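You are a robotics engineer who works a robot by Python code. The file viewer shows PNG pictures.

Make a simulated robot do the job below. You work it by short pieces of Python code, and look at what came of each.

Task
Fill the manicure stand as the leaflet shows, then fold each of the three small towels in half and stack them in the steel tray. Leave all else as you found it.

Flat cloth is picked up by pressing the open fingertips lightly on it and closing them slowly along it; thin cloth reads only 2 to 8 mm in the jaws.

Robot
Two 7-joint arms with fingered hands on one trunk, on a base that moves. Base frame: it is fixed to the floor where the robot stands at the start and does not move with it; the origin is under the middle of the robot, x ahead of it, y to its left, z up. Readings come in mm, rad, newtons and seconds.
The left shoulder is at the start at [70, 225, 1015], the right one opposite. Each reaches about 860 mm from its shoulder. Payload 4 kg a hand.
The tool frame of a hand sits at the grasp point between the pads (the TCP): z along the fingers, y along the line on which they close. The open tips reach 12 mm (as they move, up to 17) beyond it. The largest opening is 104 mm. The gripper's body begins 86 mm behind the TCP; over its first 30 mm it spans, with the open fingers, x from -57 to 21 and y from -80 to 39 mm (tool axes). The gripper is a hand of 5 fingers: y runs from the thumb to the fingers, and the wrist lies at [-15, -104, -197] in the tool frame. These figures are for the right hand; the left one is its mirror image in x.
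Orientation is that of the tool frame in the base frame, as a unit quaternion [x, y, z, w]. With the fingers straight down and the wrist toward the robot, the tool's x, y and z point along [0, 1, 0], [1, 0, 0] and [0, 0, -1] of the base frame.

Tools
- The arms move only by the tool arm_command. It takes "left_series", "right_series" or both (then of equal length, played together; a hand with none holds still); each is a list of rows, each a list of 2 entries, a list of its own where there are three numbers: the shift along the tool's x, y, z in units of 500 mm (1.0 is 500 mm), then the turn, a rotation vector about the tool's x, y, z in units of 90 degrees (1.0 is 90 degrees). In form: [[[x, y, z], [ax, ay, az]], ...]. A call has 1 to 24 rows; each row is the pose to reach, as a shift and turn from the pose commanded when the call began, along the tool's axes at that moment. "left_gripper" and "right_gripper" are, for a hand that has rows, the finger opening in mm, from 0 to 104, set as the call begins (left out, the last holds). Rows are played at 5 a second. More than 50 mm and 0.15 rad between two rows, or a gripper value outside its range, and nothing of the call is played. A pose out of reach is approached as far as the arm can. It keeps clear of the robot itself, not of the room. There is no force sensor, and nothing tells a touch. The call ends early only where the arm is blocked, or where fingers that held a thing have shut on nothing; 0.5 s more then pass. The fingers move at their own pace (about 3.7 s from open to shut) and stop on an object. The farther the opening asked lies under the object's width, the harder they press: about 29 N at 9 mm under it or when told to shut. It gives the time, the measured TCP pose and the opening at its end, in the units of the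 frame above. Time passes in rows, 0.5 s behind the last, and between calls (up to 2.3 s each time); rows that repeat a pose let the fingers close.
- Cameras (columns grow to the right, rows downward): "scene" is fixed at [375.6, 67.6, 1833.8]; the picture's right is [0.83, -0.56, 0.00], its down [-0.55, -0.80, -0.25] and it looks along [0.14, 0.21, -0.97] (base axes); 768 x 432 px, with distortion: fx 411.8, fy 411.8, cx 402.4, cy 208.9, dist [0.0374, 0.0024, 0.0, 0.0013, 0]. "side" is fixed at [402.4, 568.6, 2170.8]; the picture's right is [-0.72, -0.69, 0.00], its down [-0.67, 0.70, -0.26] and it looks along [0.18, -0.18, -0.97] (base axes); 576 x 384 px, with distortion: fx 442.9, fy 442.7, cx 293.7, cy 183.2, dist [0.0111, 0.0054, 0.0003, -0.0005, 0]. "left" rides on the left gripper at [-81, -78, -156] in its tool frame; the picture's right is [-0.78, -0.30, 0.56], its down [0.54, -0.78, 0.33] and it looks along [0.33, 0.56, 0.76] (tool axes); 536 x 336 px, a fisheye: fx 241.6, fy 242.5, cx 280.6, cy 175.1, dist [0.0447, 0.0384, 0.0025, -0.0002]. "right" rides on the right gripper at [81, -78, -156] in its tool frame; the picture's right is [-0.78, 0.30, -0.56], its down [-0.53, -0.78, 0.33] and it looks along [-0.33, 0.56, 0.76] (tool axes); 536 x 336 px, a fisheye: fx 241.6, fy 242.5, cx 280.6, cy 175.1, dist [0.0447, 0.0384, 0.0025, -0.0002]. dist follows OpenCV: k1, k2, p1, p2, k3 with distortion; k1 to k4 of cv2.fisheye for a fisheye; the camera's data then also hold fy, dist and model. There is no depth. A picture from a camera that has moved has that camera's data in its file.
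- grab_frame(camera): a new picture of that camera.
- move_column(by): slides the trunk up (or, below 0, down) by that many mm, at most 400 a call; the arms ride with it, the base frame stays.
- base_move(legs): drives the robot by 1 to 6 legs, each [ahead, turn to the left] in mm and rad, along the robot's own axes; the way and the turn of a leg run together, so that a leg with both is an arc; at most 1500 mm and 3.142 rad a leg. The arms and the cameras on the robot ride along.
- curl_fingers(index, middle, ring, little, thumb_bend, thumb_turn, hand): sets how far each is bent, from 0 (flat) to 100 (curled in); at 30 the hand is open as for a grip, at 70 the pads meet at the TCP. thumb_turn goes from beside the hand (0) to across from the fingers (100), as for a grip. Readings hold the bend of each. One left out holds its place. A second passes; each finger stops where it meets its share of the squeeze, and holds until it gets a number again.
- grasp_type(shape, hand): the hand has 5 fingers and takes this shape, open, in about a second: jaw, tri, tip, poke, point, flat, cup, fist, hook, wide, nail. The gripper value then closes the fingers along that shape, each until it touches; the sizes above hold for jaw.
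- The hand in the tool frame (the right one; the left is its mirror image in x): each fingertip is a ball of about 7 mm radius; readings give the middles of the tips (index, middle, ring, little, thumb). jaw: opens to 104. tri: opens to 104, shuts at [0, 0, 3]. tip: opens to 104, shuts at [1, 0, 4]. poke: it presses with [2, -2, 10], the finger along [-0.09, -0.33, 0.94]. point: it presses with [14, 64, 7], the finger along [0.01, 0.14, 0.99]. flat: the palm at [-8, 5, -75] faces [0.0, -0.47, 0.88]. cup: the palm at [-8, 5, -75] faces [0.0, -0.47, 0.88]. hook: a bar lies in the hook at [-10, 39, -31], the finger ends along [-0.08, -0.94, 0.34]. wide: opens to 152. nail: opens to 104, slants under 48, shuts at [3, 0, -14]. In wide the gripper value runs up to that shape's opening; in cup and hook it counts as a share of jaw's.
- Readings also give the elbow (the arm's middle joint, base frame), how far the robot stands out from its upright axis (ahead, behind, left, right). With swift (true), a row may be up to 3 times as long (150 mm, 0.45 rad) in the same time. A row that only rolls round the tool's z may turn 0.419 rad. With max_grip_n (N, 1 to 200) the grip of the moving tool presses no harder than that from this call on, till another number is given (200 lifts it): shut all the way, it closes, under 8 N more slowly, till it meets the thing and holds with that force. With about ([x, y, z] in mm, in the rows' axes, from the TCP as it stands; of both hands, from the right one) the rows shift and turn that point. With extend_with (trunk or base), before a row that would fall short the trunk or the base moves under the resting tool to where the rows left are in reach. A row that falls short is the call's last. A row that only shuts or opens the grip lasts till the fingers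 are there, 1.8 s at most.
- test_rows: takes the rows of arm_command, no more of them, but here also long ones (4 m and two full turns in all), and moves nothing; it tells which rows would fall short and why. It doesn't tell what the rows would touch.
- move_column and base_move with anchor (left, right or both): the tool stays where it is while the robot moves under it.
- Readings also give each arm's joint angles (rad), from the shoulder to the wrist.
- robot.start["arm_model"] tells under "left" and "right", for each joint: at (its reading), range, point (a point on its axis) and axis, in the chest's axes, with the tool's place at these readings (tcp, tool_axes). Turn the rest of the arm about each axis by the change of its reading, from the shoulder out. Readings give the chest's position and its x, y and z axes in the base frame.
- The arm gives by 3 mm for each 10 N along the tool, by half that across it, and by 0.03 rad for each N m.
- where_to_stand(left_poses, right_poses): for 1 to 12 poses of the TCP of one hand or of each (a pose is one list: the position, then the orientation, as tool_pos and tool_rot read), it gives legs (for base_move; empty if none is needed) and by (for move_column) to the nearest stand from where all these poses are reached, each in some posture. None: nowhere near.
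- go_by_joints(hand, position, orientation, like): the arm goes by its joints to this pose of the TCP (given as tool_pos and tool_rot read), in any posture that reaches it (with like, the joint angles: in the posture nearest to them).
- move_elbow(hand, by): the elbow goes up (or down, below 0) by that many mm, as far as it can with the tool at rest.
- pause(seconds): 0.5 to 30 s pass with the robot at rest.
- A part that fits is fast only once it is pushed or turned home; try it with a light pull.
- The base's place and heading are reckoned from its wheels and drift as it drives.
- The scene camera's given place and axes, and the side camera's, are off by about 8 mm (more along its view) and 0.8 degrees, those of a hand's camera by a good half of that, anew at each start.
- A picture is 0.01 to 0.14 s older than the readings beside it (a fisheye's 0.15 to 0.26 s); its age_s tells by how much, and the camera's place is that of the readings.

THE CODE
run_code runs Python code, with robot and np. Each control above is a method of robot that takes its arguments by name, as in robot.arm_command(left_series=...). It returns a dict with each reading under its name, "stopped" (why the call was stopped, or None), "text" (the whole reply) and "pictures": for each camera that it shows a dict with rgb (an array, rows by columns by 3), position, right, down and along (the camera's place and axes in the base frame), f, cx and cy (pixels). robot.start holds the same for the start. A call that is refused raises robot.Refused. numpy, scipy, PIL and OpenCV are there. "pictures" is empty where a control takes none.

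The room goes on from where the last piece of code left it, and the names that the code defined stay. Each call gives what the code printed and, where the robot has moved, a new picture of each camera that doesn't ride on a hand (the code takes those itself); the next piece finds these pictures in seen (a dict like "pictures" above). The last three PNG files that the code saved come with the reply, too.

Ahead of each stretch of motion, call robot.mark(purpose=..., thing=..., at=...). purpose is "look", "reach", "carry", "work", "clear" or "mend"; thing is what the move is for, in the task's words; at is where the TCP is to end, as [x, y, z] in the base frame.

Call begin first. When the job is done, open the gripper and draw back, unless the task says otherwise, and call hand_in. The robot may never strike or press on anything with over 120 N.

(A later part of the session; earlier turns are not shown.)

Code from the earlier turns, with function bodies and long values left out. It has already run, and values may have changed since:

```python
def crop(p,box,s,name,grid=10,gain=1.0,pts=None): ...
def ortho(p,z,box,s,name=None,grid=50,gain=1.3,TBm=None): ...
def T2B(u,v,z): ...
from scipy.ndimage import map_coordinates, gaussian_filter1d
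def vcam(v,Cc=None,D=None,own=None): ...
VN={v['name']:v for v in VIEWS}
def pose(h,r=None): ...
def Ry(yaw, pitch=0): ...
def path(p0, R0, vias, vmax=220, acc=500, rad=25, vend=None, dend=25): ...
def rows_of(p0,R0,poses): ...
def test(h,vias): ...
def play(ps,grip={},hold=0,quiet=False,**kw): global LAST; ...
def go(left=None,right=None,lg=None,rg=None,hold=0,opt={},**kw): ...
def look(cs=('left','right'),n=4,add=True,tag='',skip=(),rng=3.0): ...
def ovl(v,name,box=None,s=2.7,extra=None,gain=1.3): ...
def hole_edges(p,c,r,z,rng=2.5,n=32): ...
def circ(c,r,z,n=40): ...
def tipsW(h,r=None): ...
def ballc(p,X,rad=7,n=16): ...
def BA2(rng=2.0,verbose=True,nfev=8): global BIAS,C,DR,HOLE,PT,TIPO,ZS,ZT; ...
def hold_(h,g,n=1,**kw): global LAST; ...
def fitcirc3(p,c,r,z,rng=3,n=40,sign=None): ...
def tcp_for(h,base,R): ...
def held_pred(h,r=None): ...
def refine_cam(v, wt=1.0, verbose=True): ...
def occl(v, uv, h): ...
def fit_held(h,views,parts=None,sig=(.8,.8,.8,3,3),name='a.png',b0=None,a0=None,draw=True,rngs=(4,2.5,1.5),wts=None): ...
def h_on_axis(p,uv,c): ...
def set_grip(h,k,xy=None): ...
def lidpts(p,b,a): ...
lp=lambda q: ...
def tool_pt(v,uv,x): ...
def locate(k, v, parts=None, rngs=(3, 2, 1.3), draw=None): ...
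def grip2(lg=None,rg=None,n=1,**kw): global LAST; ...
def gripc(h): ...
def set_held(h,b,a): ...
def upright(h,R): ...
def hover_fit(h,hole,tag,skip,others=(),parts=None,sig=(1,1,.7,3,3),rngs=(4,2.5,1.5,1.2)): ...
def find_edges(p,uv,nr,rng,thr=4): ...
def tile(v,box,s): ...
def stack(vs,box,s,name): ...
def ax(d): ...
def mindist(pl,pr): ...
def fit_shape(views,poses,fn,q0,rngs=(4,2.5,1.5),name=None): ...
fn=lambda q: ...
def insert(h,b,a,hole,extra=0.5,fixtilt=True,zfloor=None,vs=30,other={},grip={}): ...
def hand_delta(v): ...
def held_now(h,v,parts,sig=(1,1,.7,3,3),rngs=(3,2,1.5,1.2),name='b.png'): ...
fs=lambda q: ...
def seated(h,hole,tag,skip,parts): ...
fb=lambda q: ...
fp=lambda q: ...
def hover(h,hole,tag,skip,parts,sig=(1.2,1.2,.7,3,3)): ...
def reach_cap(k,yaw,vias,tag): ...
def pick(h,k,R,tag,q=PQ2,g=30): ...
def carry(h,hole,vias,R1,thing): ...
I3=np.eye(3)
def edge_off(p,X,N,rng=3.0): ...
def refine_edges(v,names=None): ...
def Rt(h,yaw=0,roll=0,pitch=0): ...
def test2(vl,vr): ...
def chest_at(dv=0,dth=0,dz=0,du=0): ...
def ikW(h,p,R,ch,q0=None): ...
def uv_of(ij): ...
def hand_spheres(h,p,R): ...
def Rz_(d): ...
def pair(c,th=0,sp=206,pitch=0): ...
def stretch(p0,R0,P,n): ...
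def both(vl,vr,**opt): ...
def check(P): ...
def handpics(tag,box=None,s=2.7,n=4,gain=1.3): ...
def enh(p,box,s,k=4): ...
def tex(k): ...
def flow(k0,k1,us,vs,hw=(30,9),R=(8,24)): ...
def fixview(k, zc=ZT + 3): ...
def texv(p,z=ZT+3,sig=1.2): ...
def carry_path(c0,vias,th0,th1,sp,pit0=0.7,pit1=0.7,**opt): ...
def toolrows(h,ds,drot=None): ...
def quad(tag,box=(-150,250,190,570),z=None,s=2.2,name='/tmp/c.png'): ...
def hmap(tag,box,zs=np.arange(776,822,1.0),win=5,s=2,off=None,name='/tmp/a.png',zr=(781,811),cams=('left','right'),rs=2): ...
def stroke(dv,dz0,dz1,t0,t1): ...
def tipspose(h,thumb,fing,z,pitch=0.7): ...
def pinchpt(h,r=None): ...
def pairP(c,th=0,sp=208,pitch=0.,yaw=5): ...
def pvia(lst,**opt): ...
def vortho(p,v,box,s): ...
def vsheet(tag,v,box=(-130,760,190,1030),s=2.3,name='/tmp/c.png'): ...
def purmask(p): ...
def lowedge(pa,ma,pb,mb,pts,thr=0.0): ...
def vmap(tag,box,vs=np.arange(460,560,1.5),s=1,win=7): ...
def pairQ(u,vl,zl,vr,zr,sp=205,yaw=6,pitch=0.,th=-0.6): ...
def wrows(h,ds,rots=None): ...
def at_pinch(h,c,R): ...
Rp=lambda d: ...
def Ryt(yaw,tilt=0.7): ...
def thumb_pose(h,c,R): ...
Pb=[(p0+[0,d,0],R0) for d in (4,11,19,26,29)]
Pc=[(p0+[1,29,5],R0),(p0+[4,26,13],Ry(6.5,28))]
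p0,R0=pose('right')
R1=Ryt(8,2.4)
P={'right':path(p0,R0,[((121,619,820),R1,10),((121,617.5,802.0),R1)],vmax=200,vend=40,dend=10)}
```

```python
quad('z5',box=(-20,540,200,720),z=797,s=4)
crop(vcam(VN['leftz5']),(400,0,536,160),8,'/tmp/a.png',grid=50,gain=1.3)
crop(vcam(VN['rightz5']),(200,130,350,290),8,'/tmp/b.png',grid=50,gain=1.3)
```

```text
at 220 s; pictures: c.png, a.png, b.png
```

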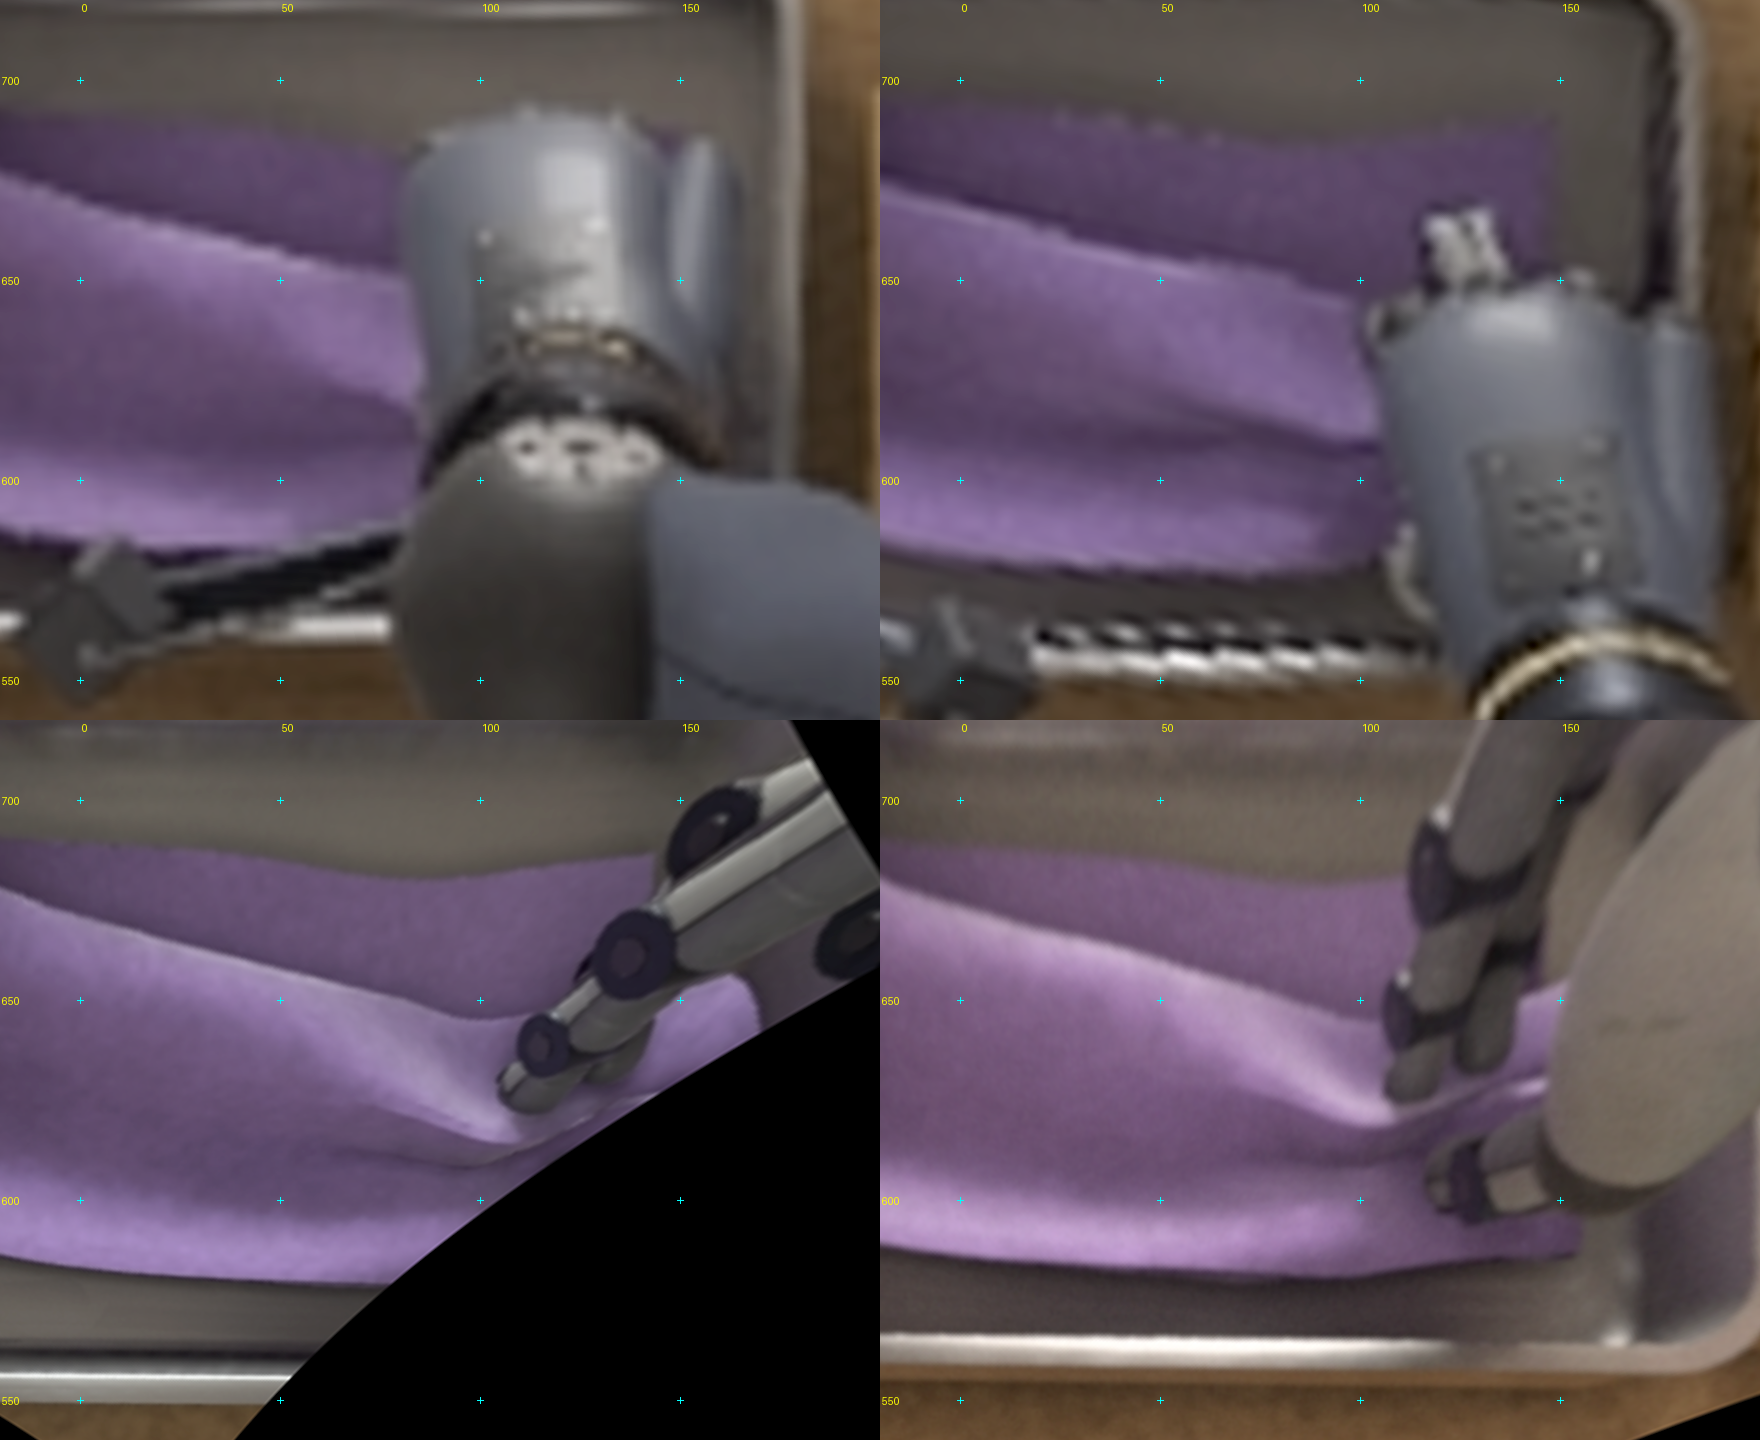

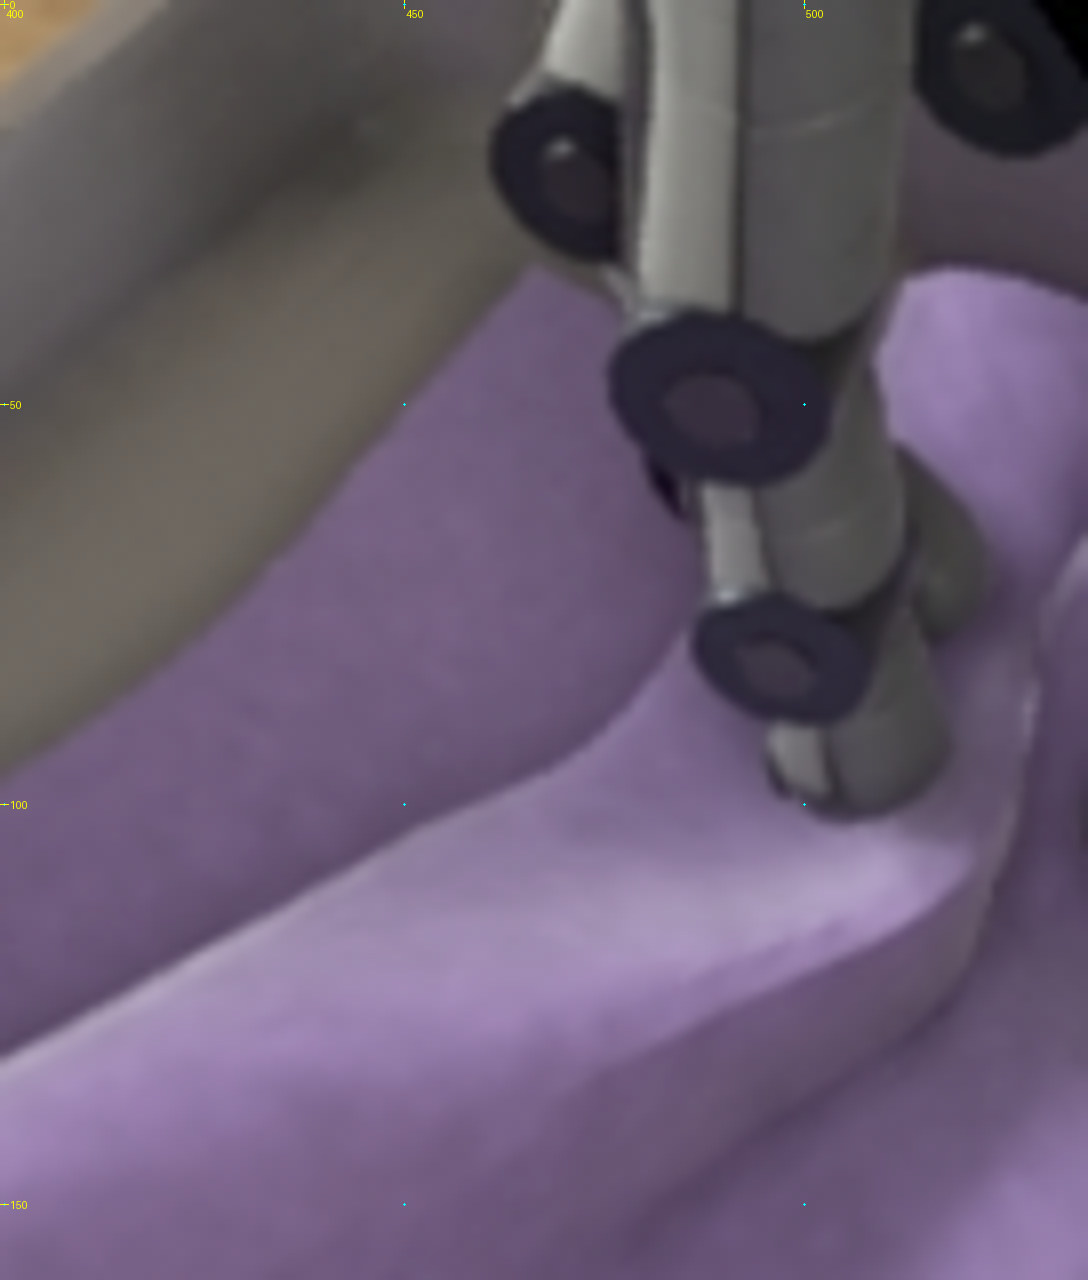

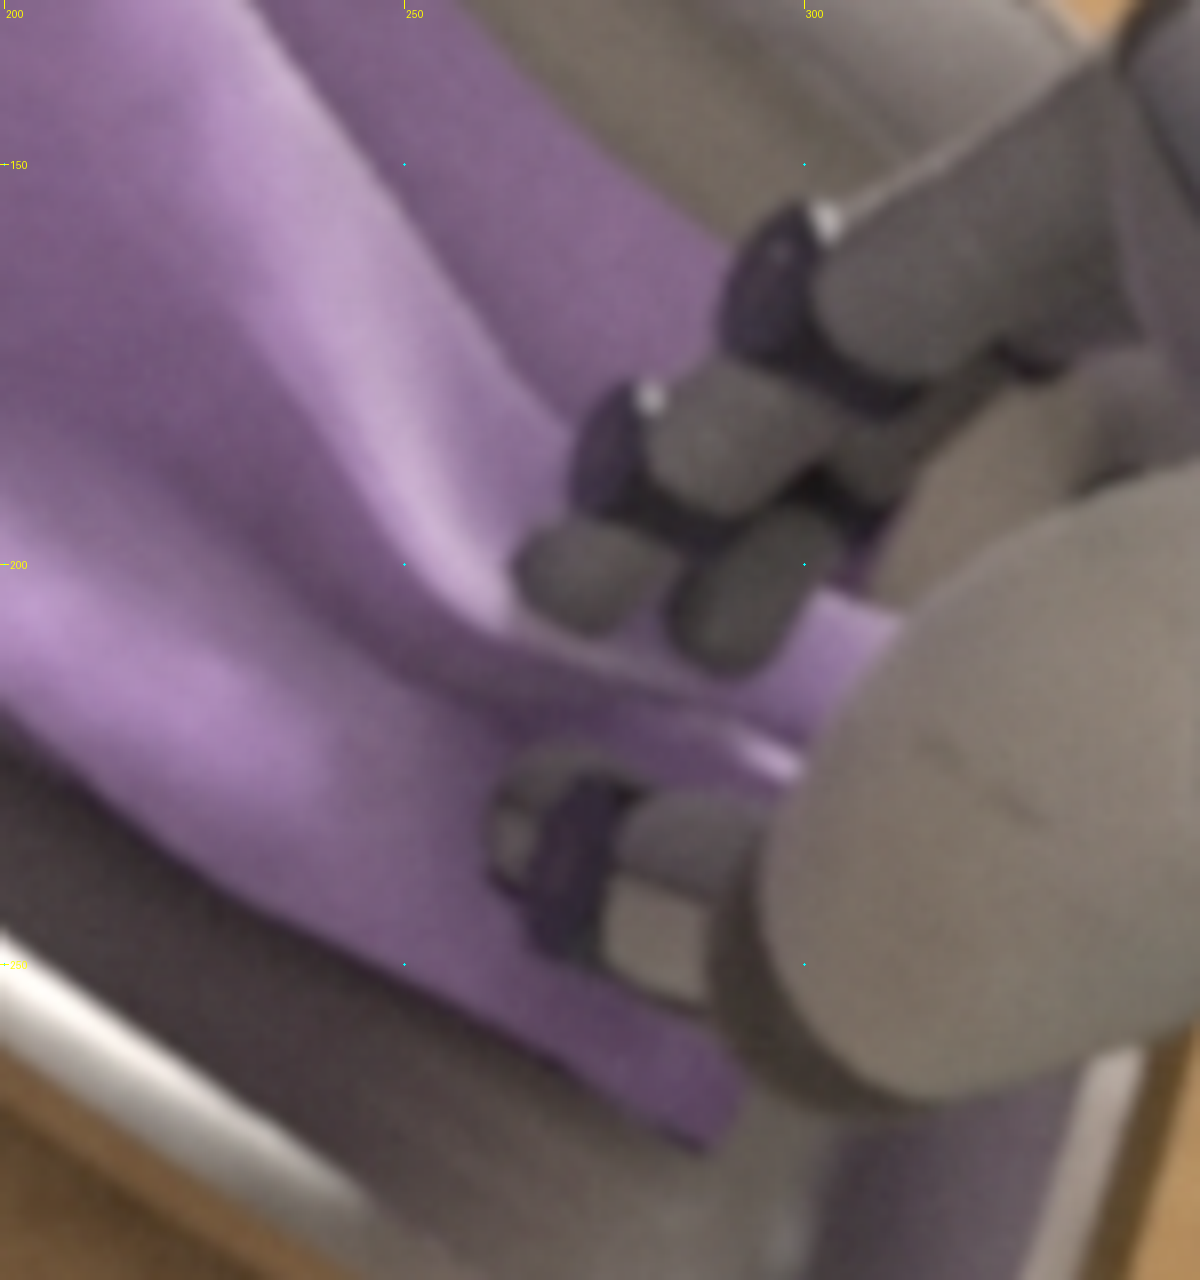

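```python
r=robot.arm_command(right_series=wrows('right',[(0,0,1.0),(0,0,1.8),(0,0,2.3),(0,0,2.3),(0,0,2.3),(0,0,2.3)]),right_gripper=0,max_grip_n=11); LAST=r
print(r['time'],r['stopped'],pose('right')[0],r['right_width'],[r['right_fingertips'][i] for i in (0,1,4)])
handpics('z6')
crop(vcam(VN['leftz6']),(400,0,536,160),7,'/tmp/a.png',grid=50,gain=1.3)
crop(vcam(VN['rightz6']),(200,130,350,290),7,'/tmp/b.png',grid=50,gain=1.3)
```

```text
221.7 None [120.1 618.  806.9] 5.3 [[10.1, 6.1, 5.1], [-7.9, 10.5, 2.6], [1.6, -13.3, 3.5]]
at 222 s; pictures: scene, side, a.png, b.png
```

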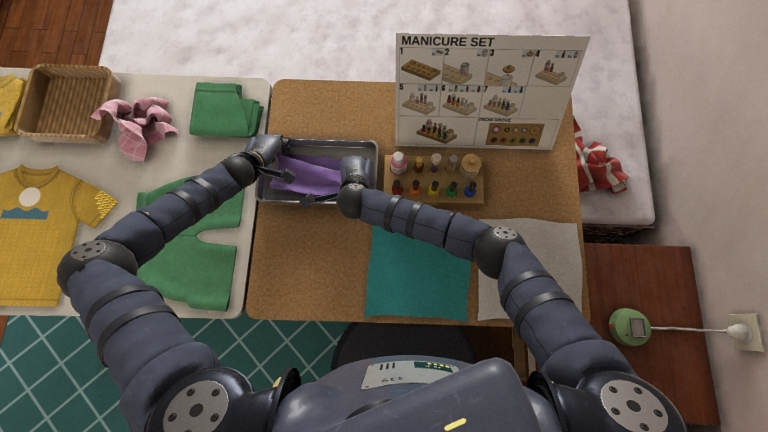

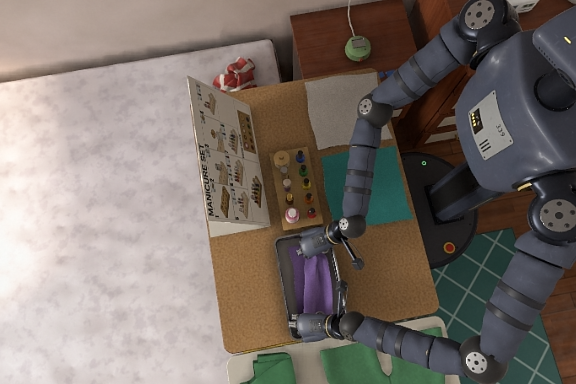

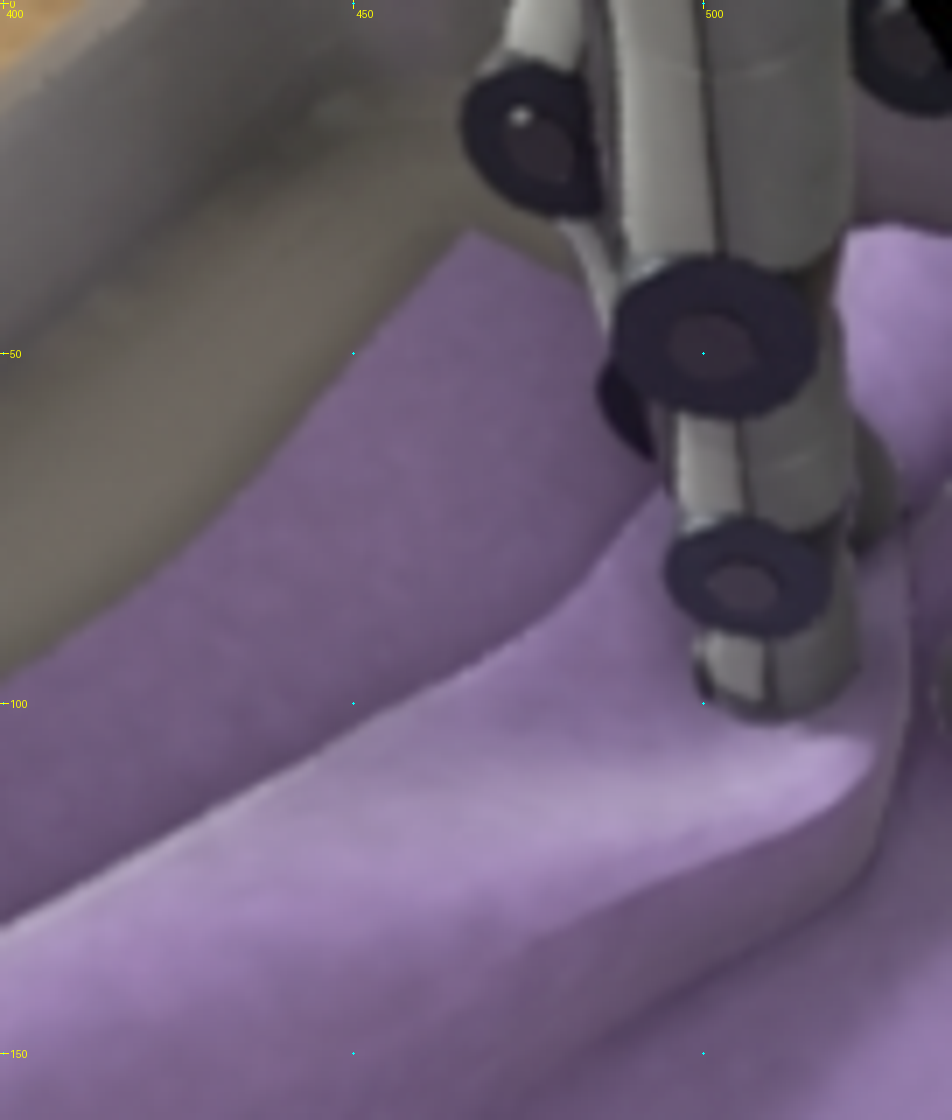

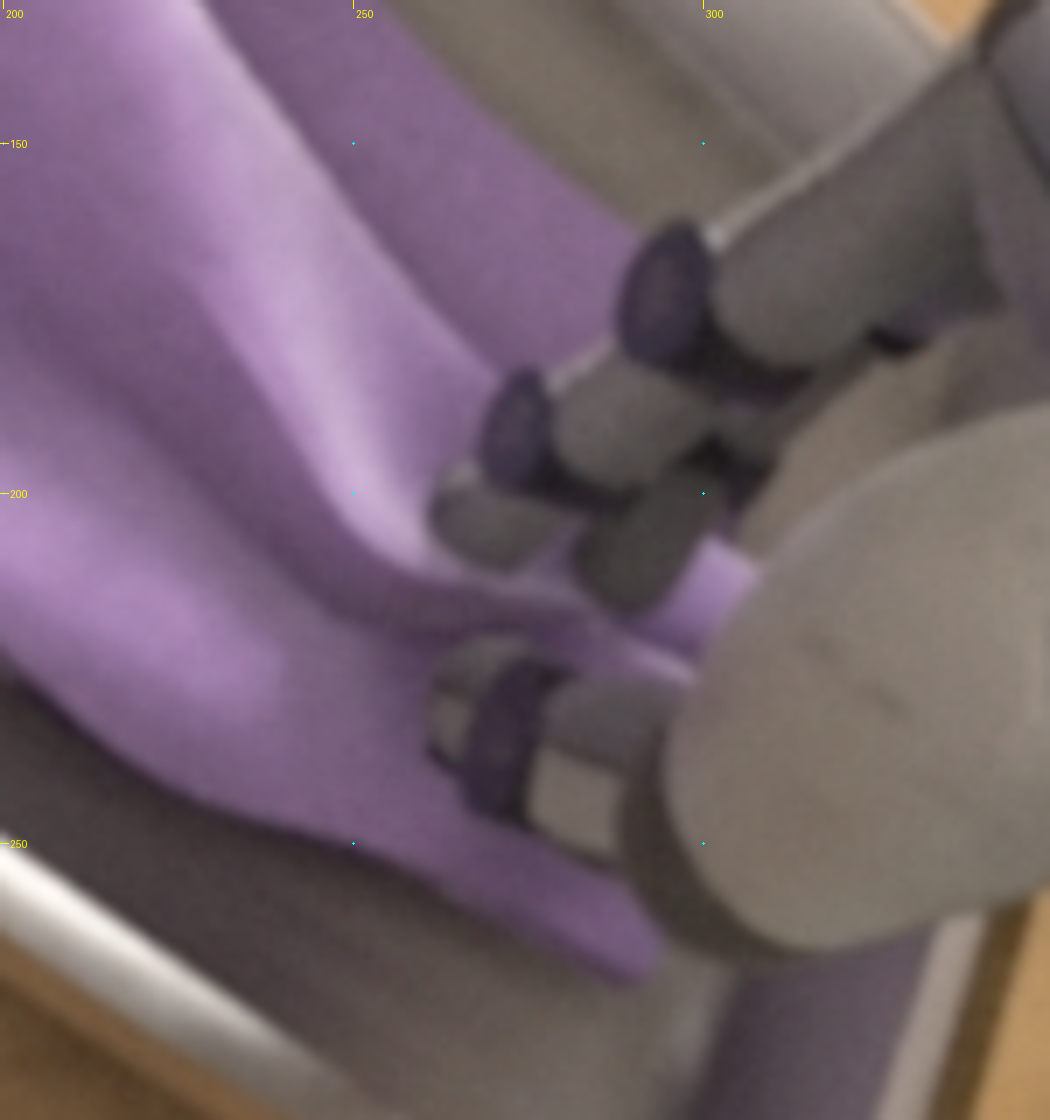

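```python
robot.mark(purpose='mend',thing='top layer of the purple towel',at=T2B(114,622,852).tolist())
r=robot.arm_command(right_series=wrows('right',[(0,0,1.5),(0,0,3),(0,0,5),(0,0,8),(-0.5,0,13),(-1.5,0,21),(-3,1,31),(-5,3,41),(-6,4,48)]),right_gripper=0,max_grip_n=11); LAST=r
print(r['time'],r['stopped'],pose('right')[0],r['right_width'],[r['right_fingertips'][i] for i in (0,1,4)])
handpics('z7')
quad('z7',box=(-150,530,210,750),z=797,s=2.6)
```

```text
223.9 None [114.2 621.  852.4] 1.9 [[9.6, 4.2, 4.6], [-8.8, 7.4, 2.7], [1.8, -12.5, 2.9]]
at 224 s; pictures: scene, side, a.png, b.png, c.png
```

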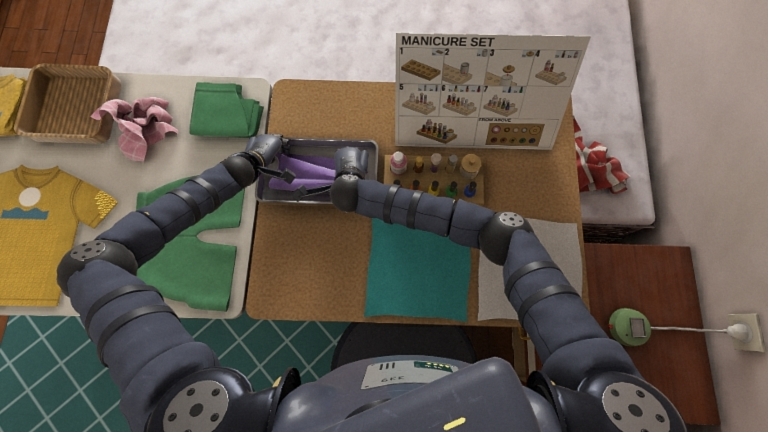

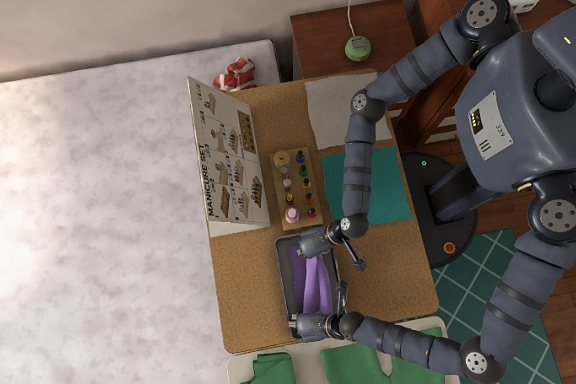

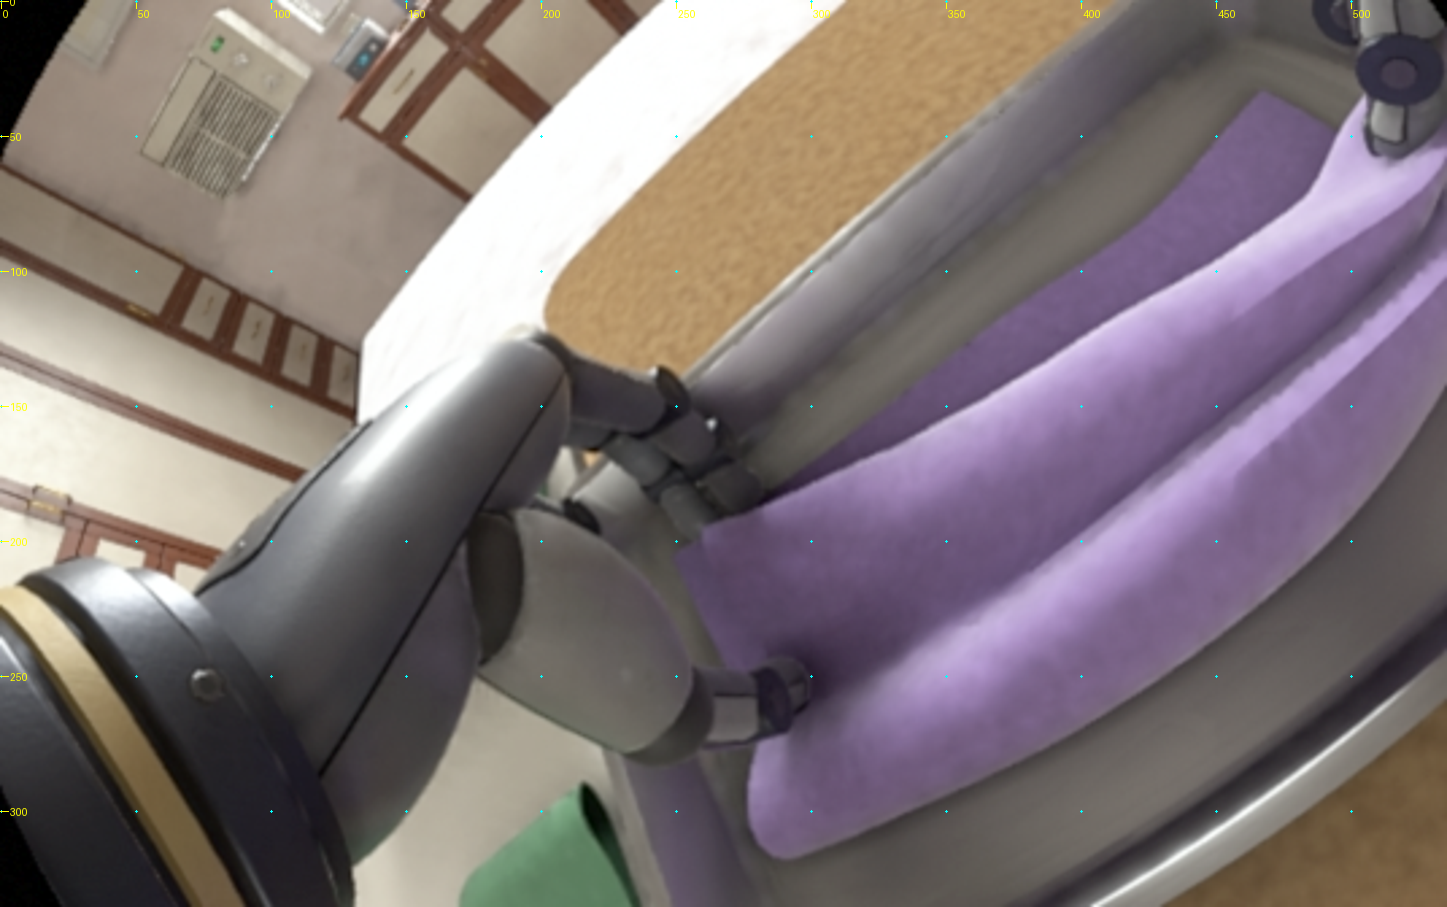

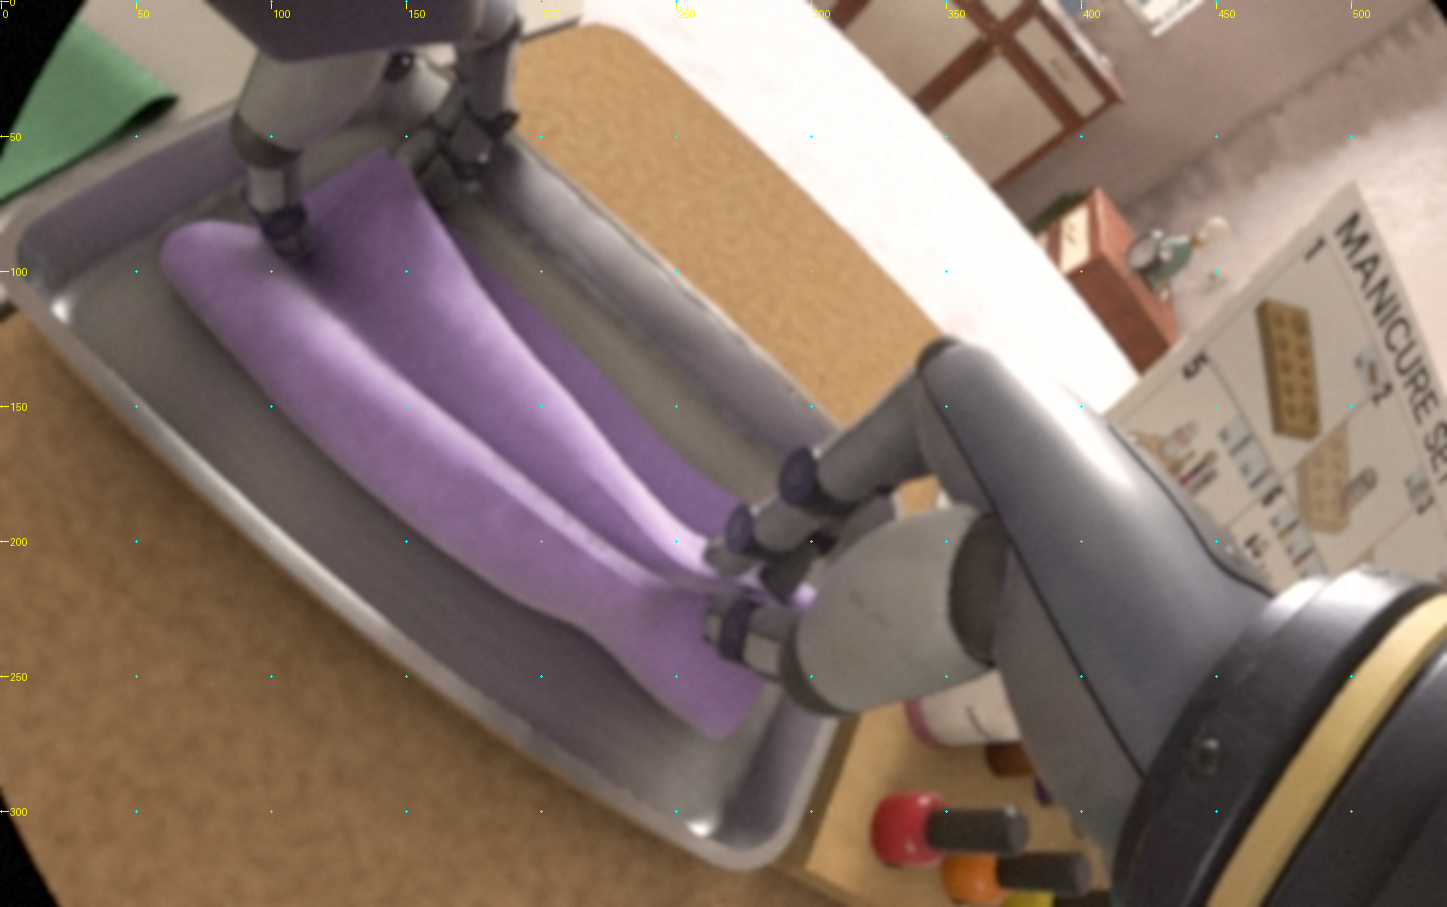

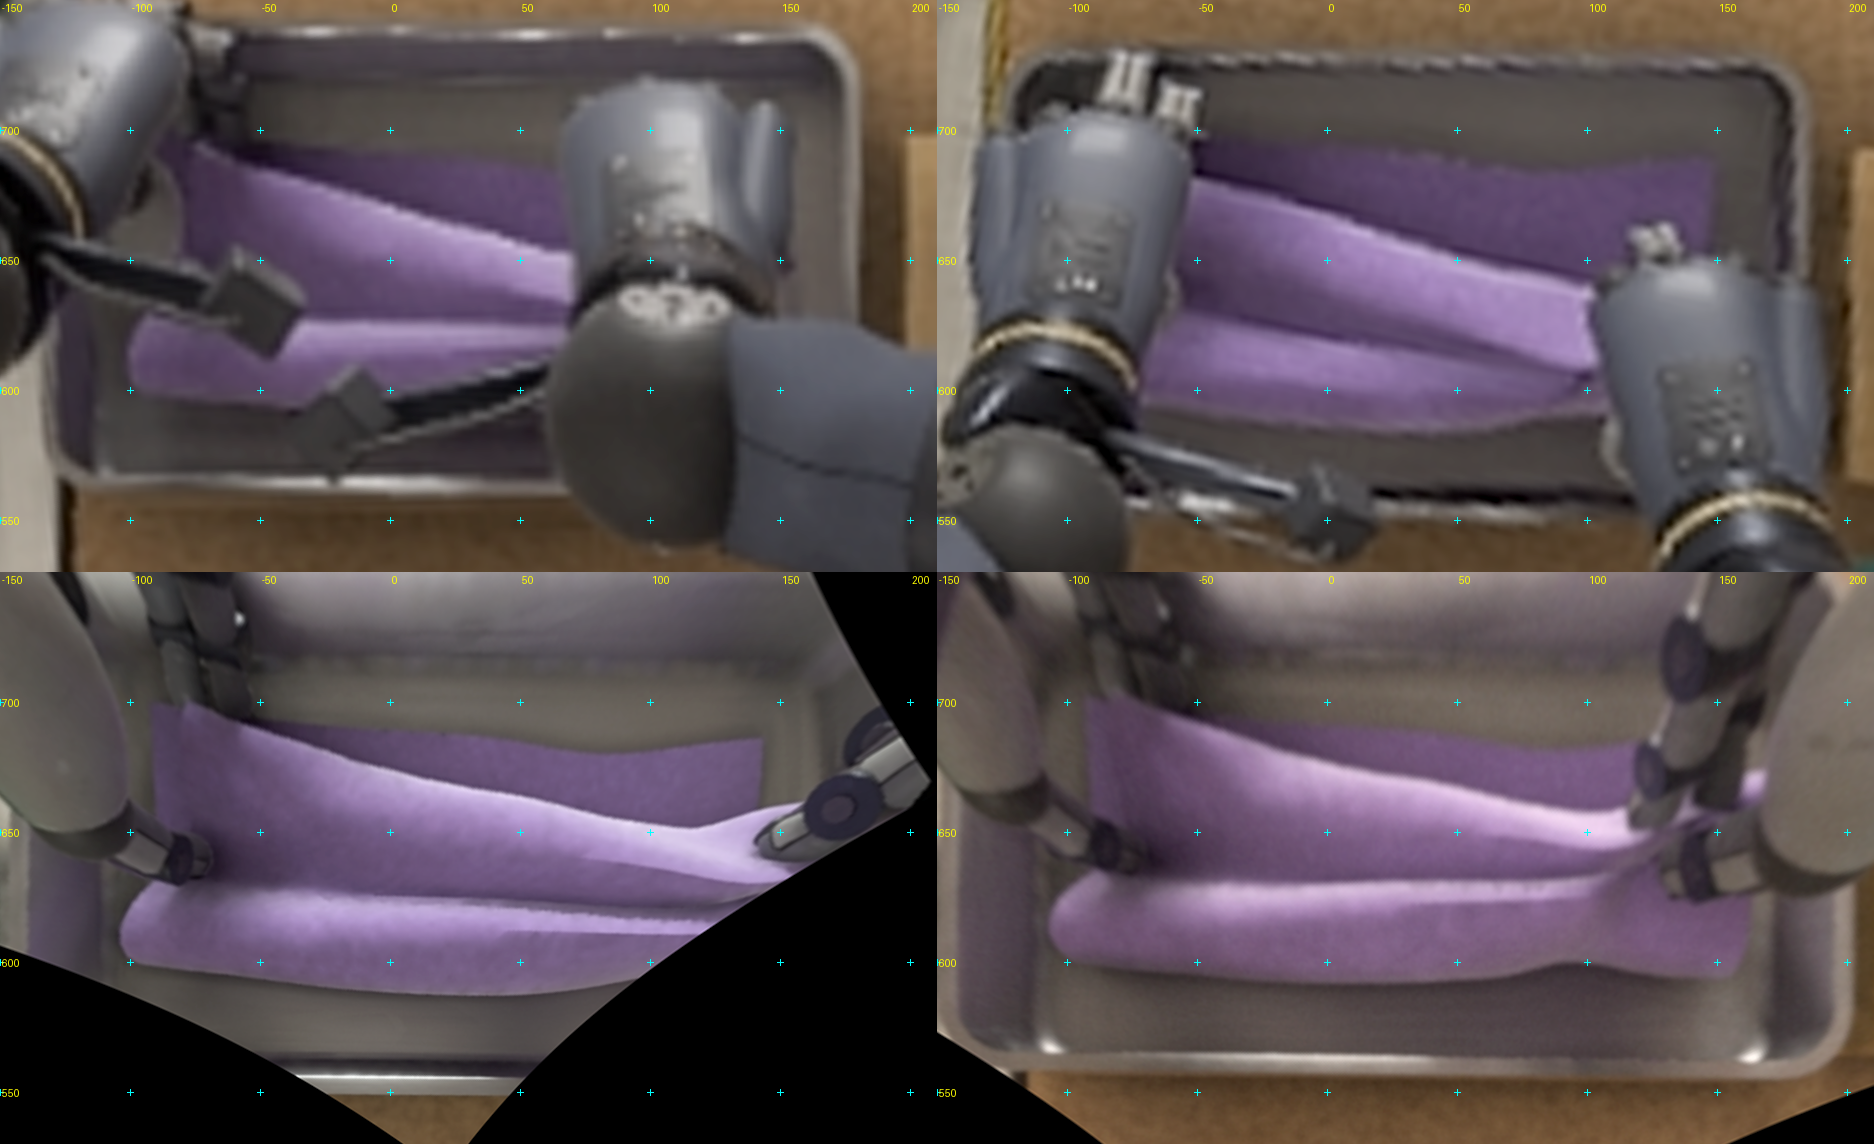

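```python
def edge_prof(tag,cam,z,us,v0,v1,s=4):
    a=ortho(vcam(VN[cam+tag]),z,(-150,540,200,740),s,None,0,1,TBm=I3).astype(float).sum(2)
    out=[]
    for u in us:
        col=gaussian_filter1d(a[:,int((u+150)*s)-4:int((u+150)*s)+5].mean(1),2); vv=740-np.arange(len(col))/s
        g=np.gradient(np.log(col+5)); m=(vv>v0(u))&(vv<v1(u)); k=np.argmax(np.where(m,g,-9)); out.append(vv[k])
    return np.array(out)
us=np.arange(-50,101,15)
ctr=lambda u:668-0.2*u
res={}
for z in range(790,836,3):
    e={c:edge_prof('z7',c,z,us,lambda u:ctr(u)-22-(z-800)*.4,lambda u:ctr(u)+12) for c in ('left','right','side','scene')}
    res[z]=e
for i,u in enumerate(us):
    zs=sorted(res); d=[abs(res[z]['right'][i]-res[z]['side'][i]-1.5) for z in zs]; z=zs[int(np.argmin(d))]
    print(u,z,{c:res[z][c][i] for c in res[z]})
```

```text
-50 811 {'left': np.float64(681.75), 'right': np.float64(684.25), 'side': np.float64(683.0), 'scene': np.float64(682.75)}
-35 808 {'left': np.float64(678.5), 'right': np.float64(681.25), 'side': np.float64(679.5), 'scene': np.float64(678.75)}
-20 805 {'left': np.float64(675.25), 'right': np.float64(677.75), 'side': np.float64(676.5), 'scene': np.float64(675.0)}
-5 808 {'left': np.float64(668.75), 'right': np.float64(671.5), 'side': np.float64(670.75), 'scene': np.float64(670.5)}
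10 811 {'left': np.float64(663.0), 'right': np.float64(665.75), 'side': np.float64(665.0), 'scene': np.float64(664.25)}
25 811 {'left': np.float64(660.0), 'right': np.float64(663.0), 'side': np.float64(661.5), 'scene': np.float64(659.5)}
40 817 {'left': np.float64(653.75), 'right': np.float64(656.75), 'side': np.float64(655.75), 'scene': np.float64(654.25)}
55 817 {'left': np.float64(650.5), 'right': np.float64(653.25), 'side': np.float64(652.0), 'scene': np.float64(649.5)}
70 817 {'left': np.float64(646.5), 'right': np.float64(649.25), 'side': np.float64(647.75), 'scene': np.float64(646.5)}
85 817 {'left': np.float64(644.0), 'right': np.float64(646.75), 'side': np.float64(646.0), 'scene': np.float64(630.5)}
100 823 {'left': np.float64(640.25), 'right': np.float64(642.0), 'side': np.float64(640.5), 'scene': np.float64(631.75)}
at 224 s; pictures: none, as the robot has not moved
```

```python
p0,R0=pose('right'); pl,Rl=pose('left')
R1=Ryt(8,1.0)
Pr=path(p0,R0,[((111,669,855),Ryt(8,4),14),((112.5,661,823),R1,10),((114,652,806),R1,4),((114,651,802.5),R1)],vmax=90,vend=35,dend=12)
print(len(Pr),mindist([(pl,Rl)],Pr))
tl=pl+Rl@np.array(LAST['left_fingertips'][4]); print(tl)
for dy in (0,-6,-10,-14):
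    Rn=Rz_(dy)@Rl; pn=tl-Rn@np.array(LAST['left_fingertips'][4]); print(dy,pn,mindist([(pn,Rn)],Pr),test('left',[(pn,Rn)]).split('\n')[0])
```

```text
8 [39 31 25 17 10  7  8  8]
[-75.2 639.5 798.6]
0 [-71.  670.2 802.2] [39 31 25 17 10  7  8  8] every row is in reach
-6 [-67.8 669.6 802.2] [39 33 29 22 15 12 12 13] every row is in reach
-10 [-65.7 669.  802.2] [40 35 32 26 20 17 17 17] every row is in reach
-14 [-63.7 668.3 802.2] [43 39 37 31 26 22 22 22] every row is in reach
at 224 s; pictures: scene, side
```

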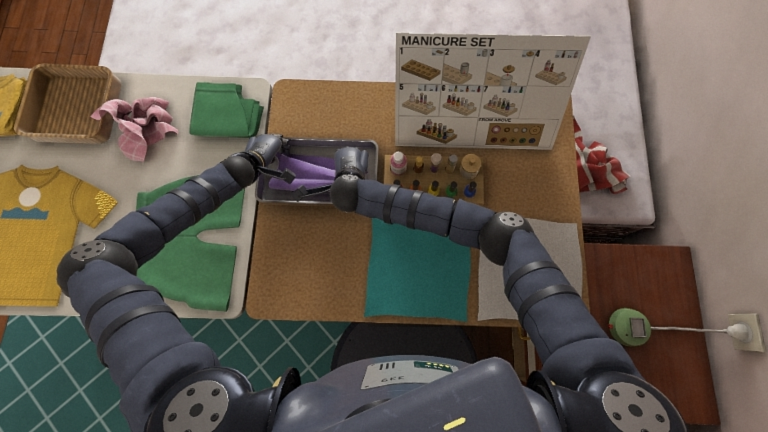

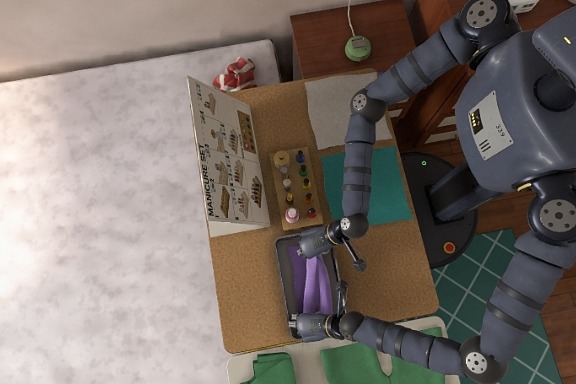

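```python
tt=np.array(LAST['left_fingertips'][4])
Pl=[(tl-(Rz_(-10*f)@Rl)@tt,Rz_(-10*f)@Rl) for f in (.15,.45,.8,1,1,1,1,1)]
Pr=path(p0,R0,[((111,669,855),Ryt(8,4),14),((112.5,661,823),R1,10),((114,652,807),R1,4),((114,651,803.2),R1)],vmax=80,vend=30,dend=14)
Pl+= [Pl[-1]]*(len(Pr)-len(Pl))
P={'left':Pl,'right':Pr}
check(P)
robot.mark(purpose='mend',thing='top layer of the purple towel',at=T2B(114,651,803).tolist())
play(P)
handpics('z8')
quad('z8',box=(-150,530,210,750),z=797,s=2.6)
```

```text
n 9 gap [39, 33, 31, 28, 22, 18, 17, 17, 17]
left max step 1.9 0.061
right max step 14.7 0.021
['every row is in reach']
rows 9 t 226.1 stopped None chest [ 269.9   86.1 1304.1]
left [-66.1 668.5 802.4] err [-0.3 -0.6  0.2] rot err deg [0.22, 0.45, -0.05] w 46.5 tips [[-9.4, 30.3, 4.0], [8.9, 30.3, 4.1], [1.0, -30.8, 3.2]] q [1.14, 0.88, -1.91, 1.26, 0.98, -0.22, 0.61]
right [114.  653.3 808. ] err [-0.   2.3  4.8] rot err deg [0.35, 0.52, -0.04] w 1.6 tips [[8.4, 3.1, 4.5], [-8.8, 6.7, 2.5], [1.4, -12.5, 3.0]] q [0.88, -0.22, -1.49, 0.82, 0.24, -0.97, 1.27]
["left joints allow a turn about the tool's z of: [0.0, -2.443]", "right joints allow a turn about the tool's z of: [0.0, -0.698]"]
at 226 s; pictures: scene, side, a.png, b.png, c.png
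```

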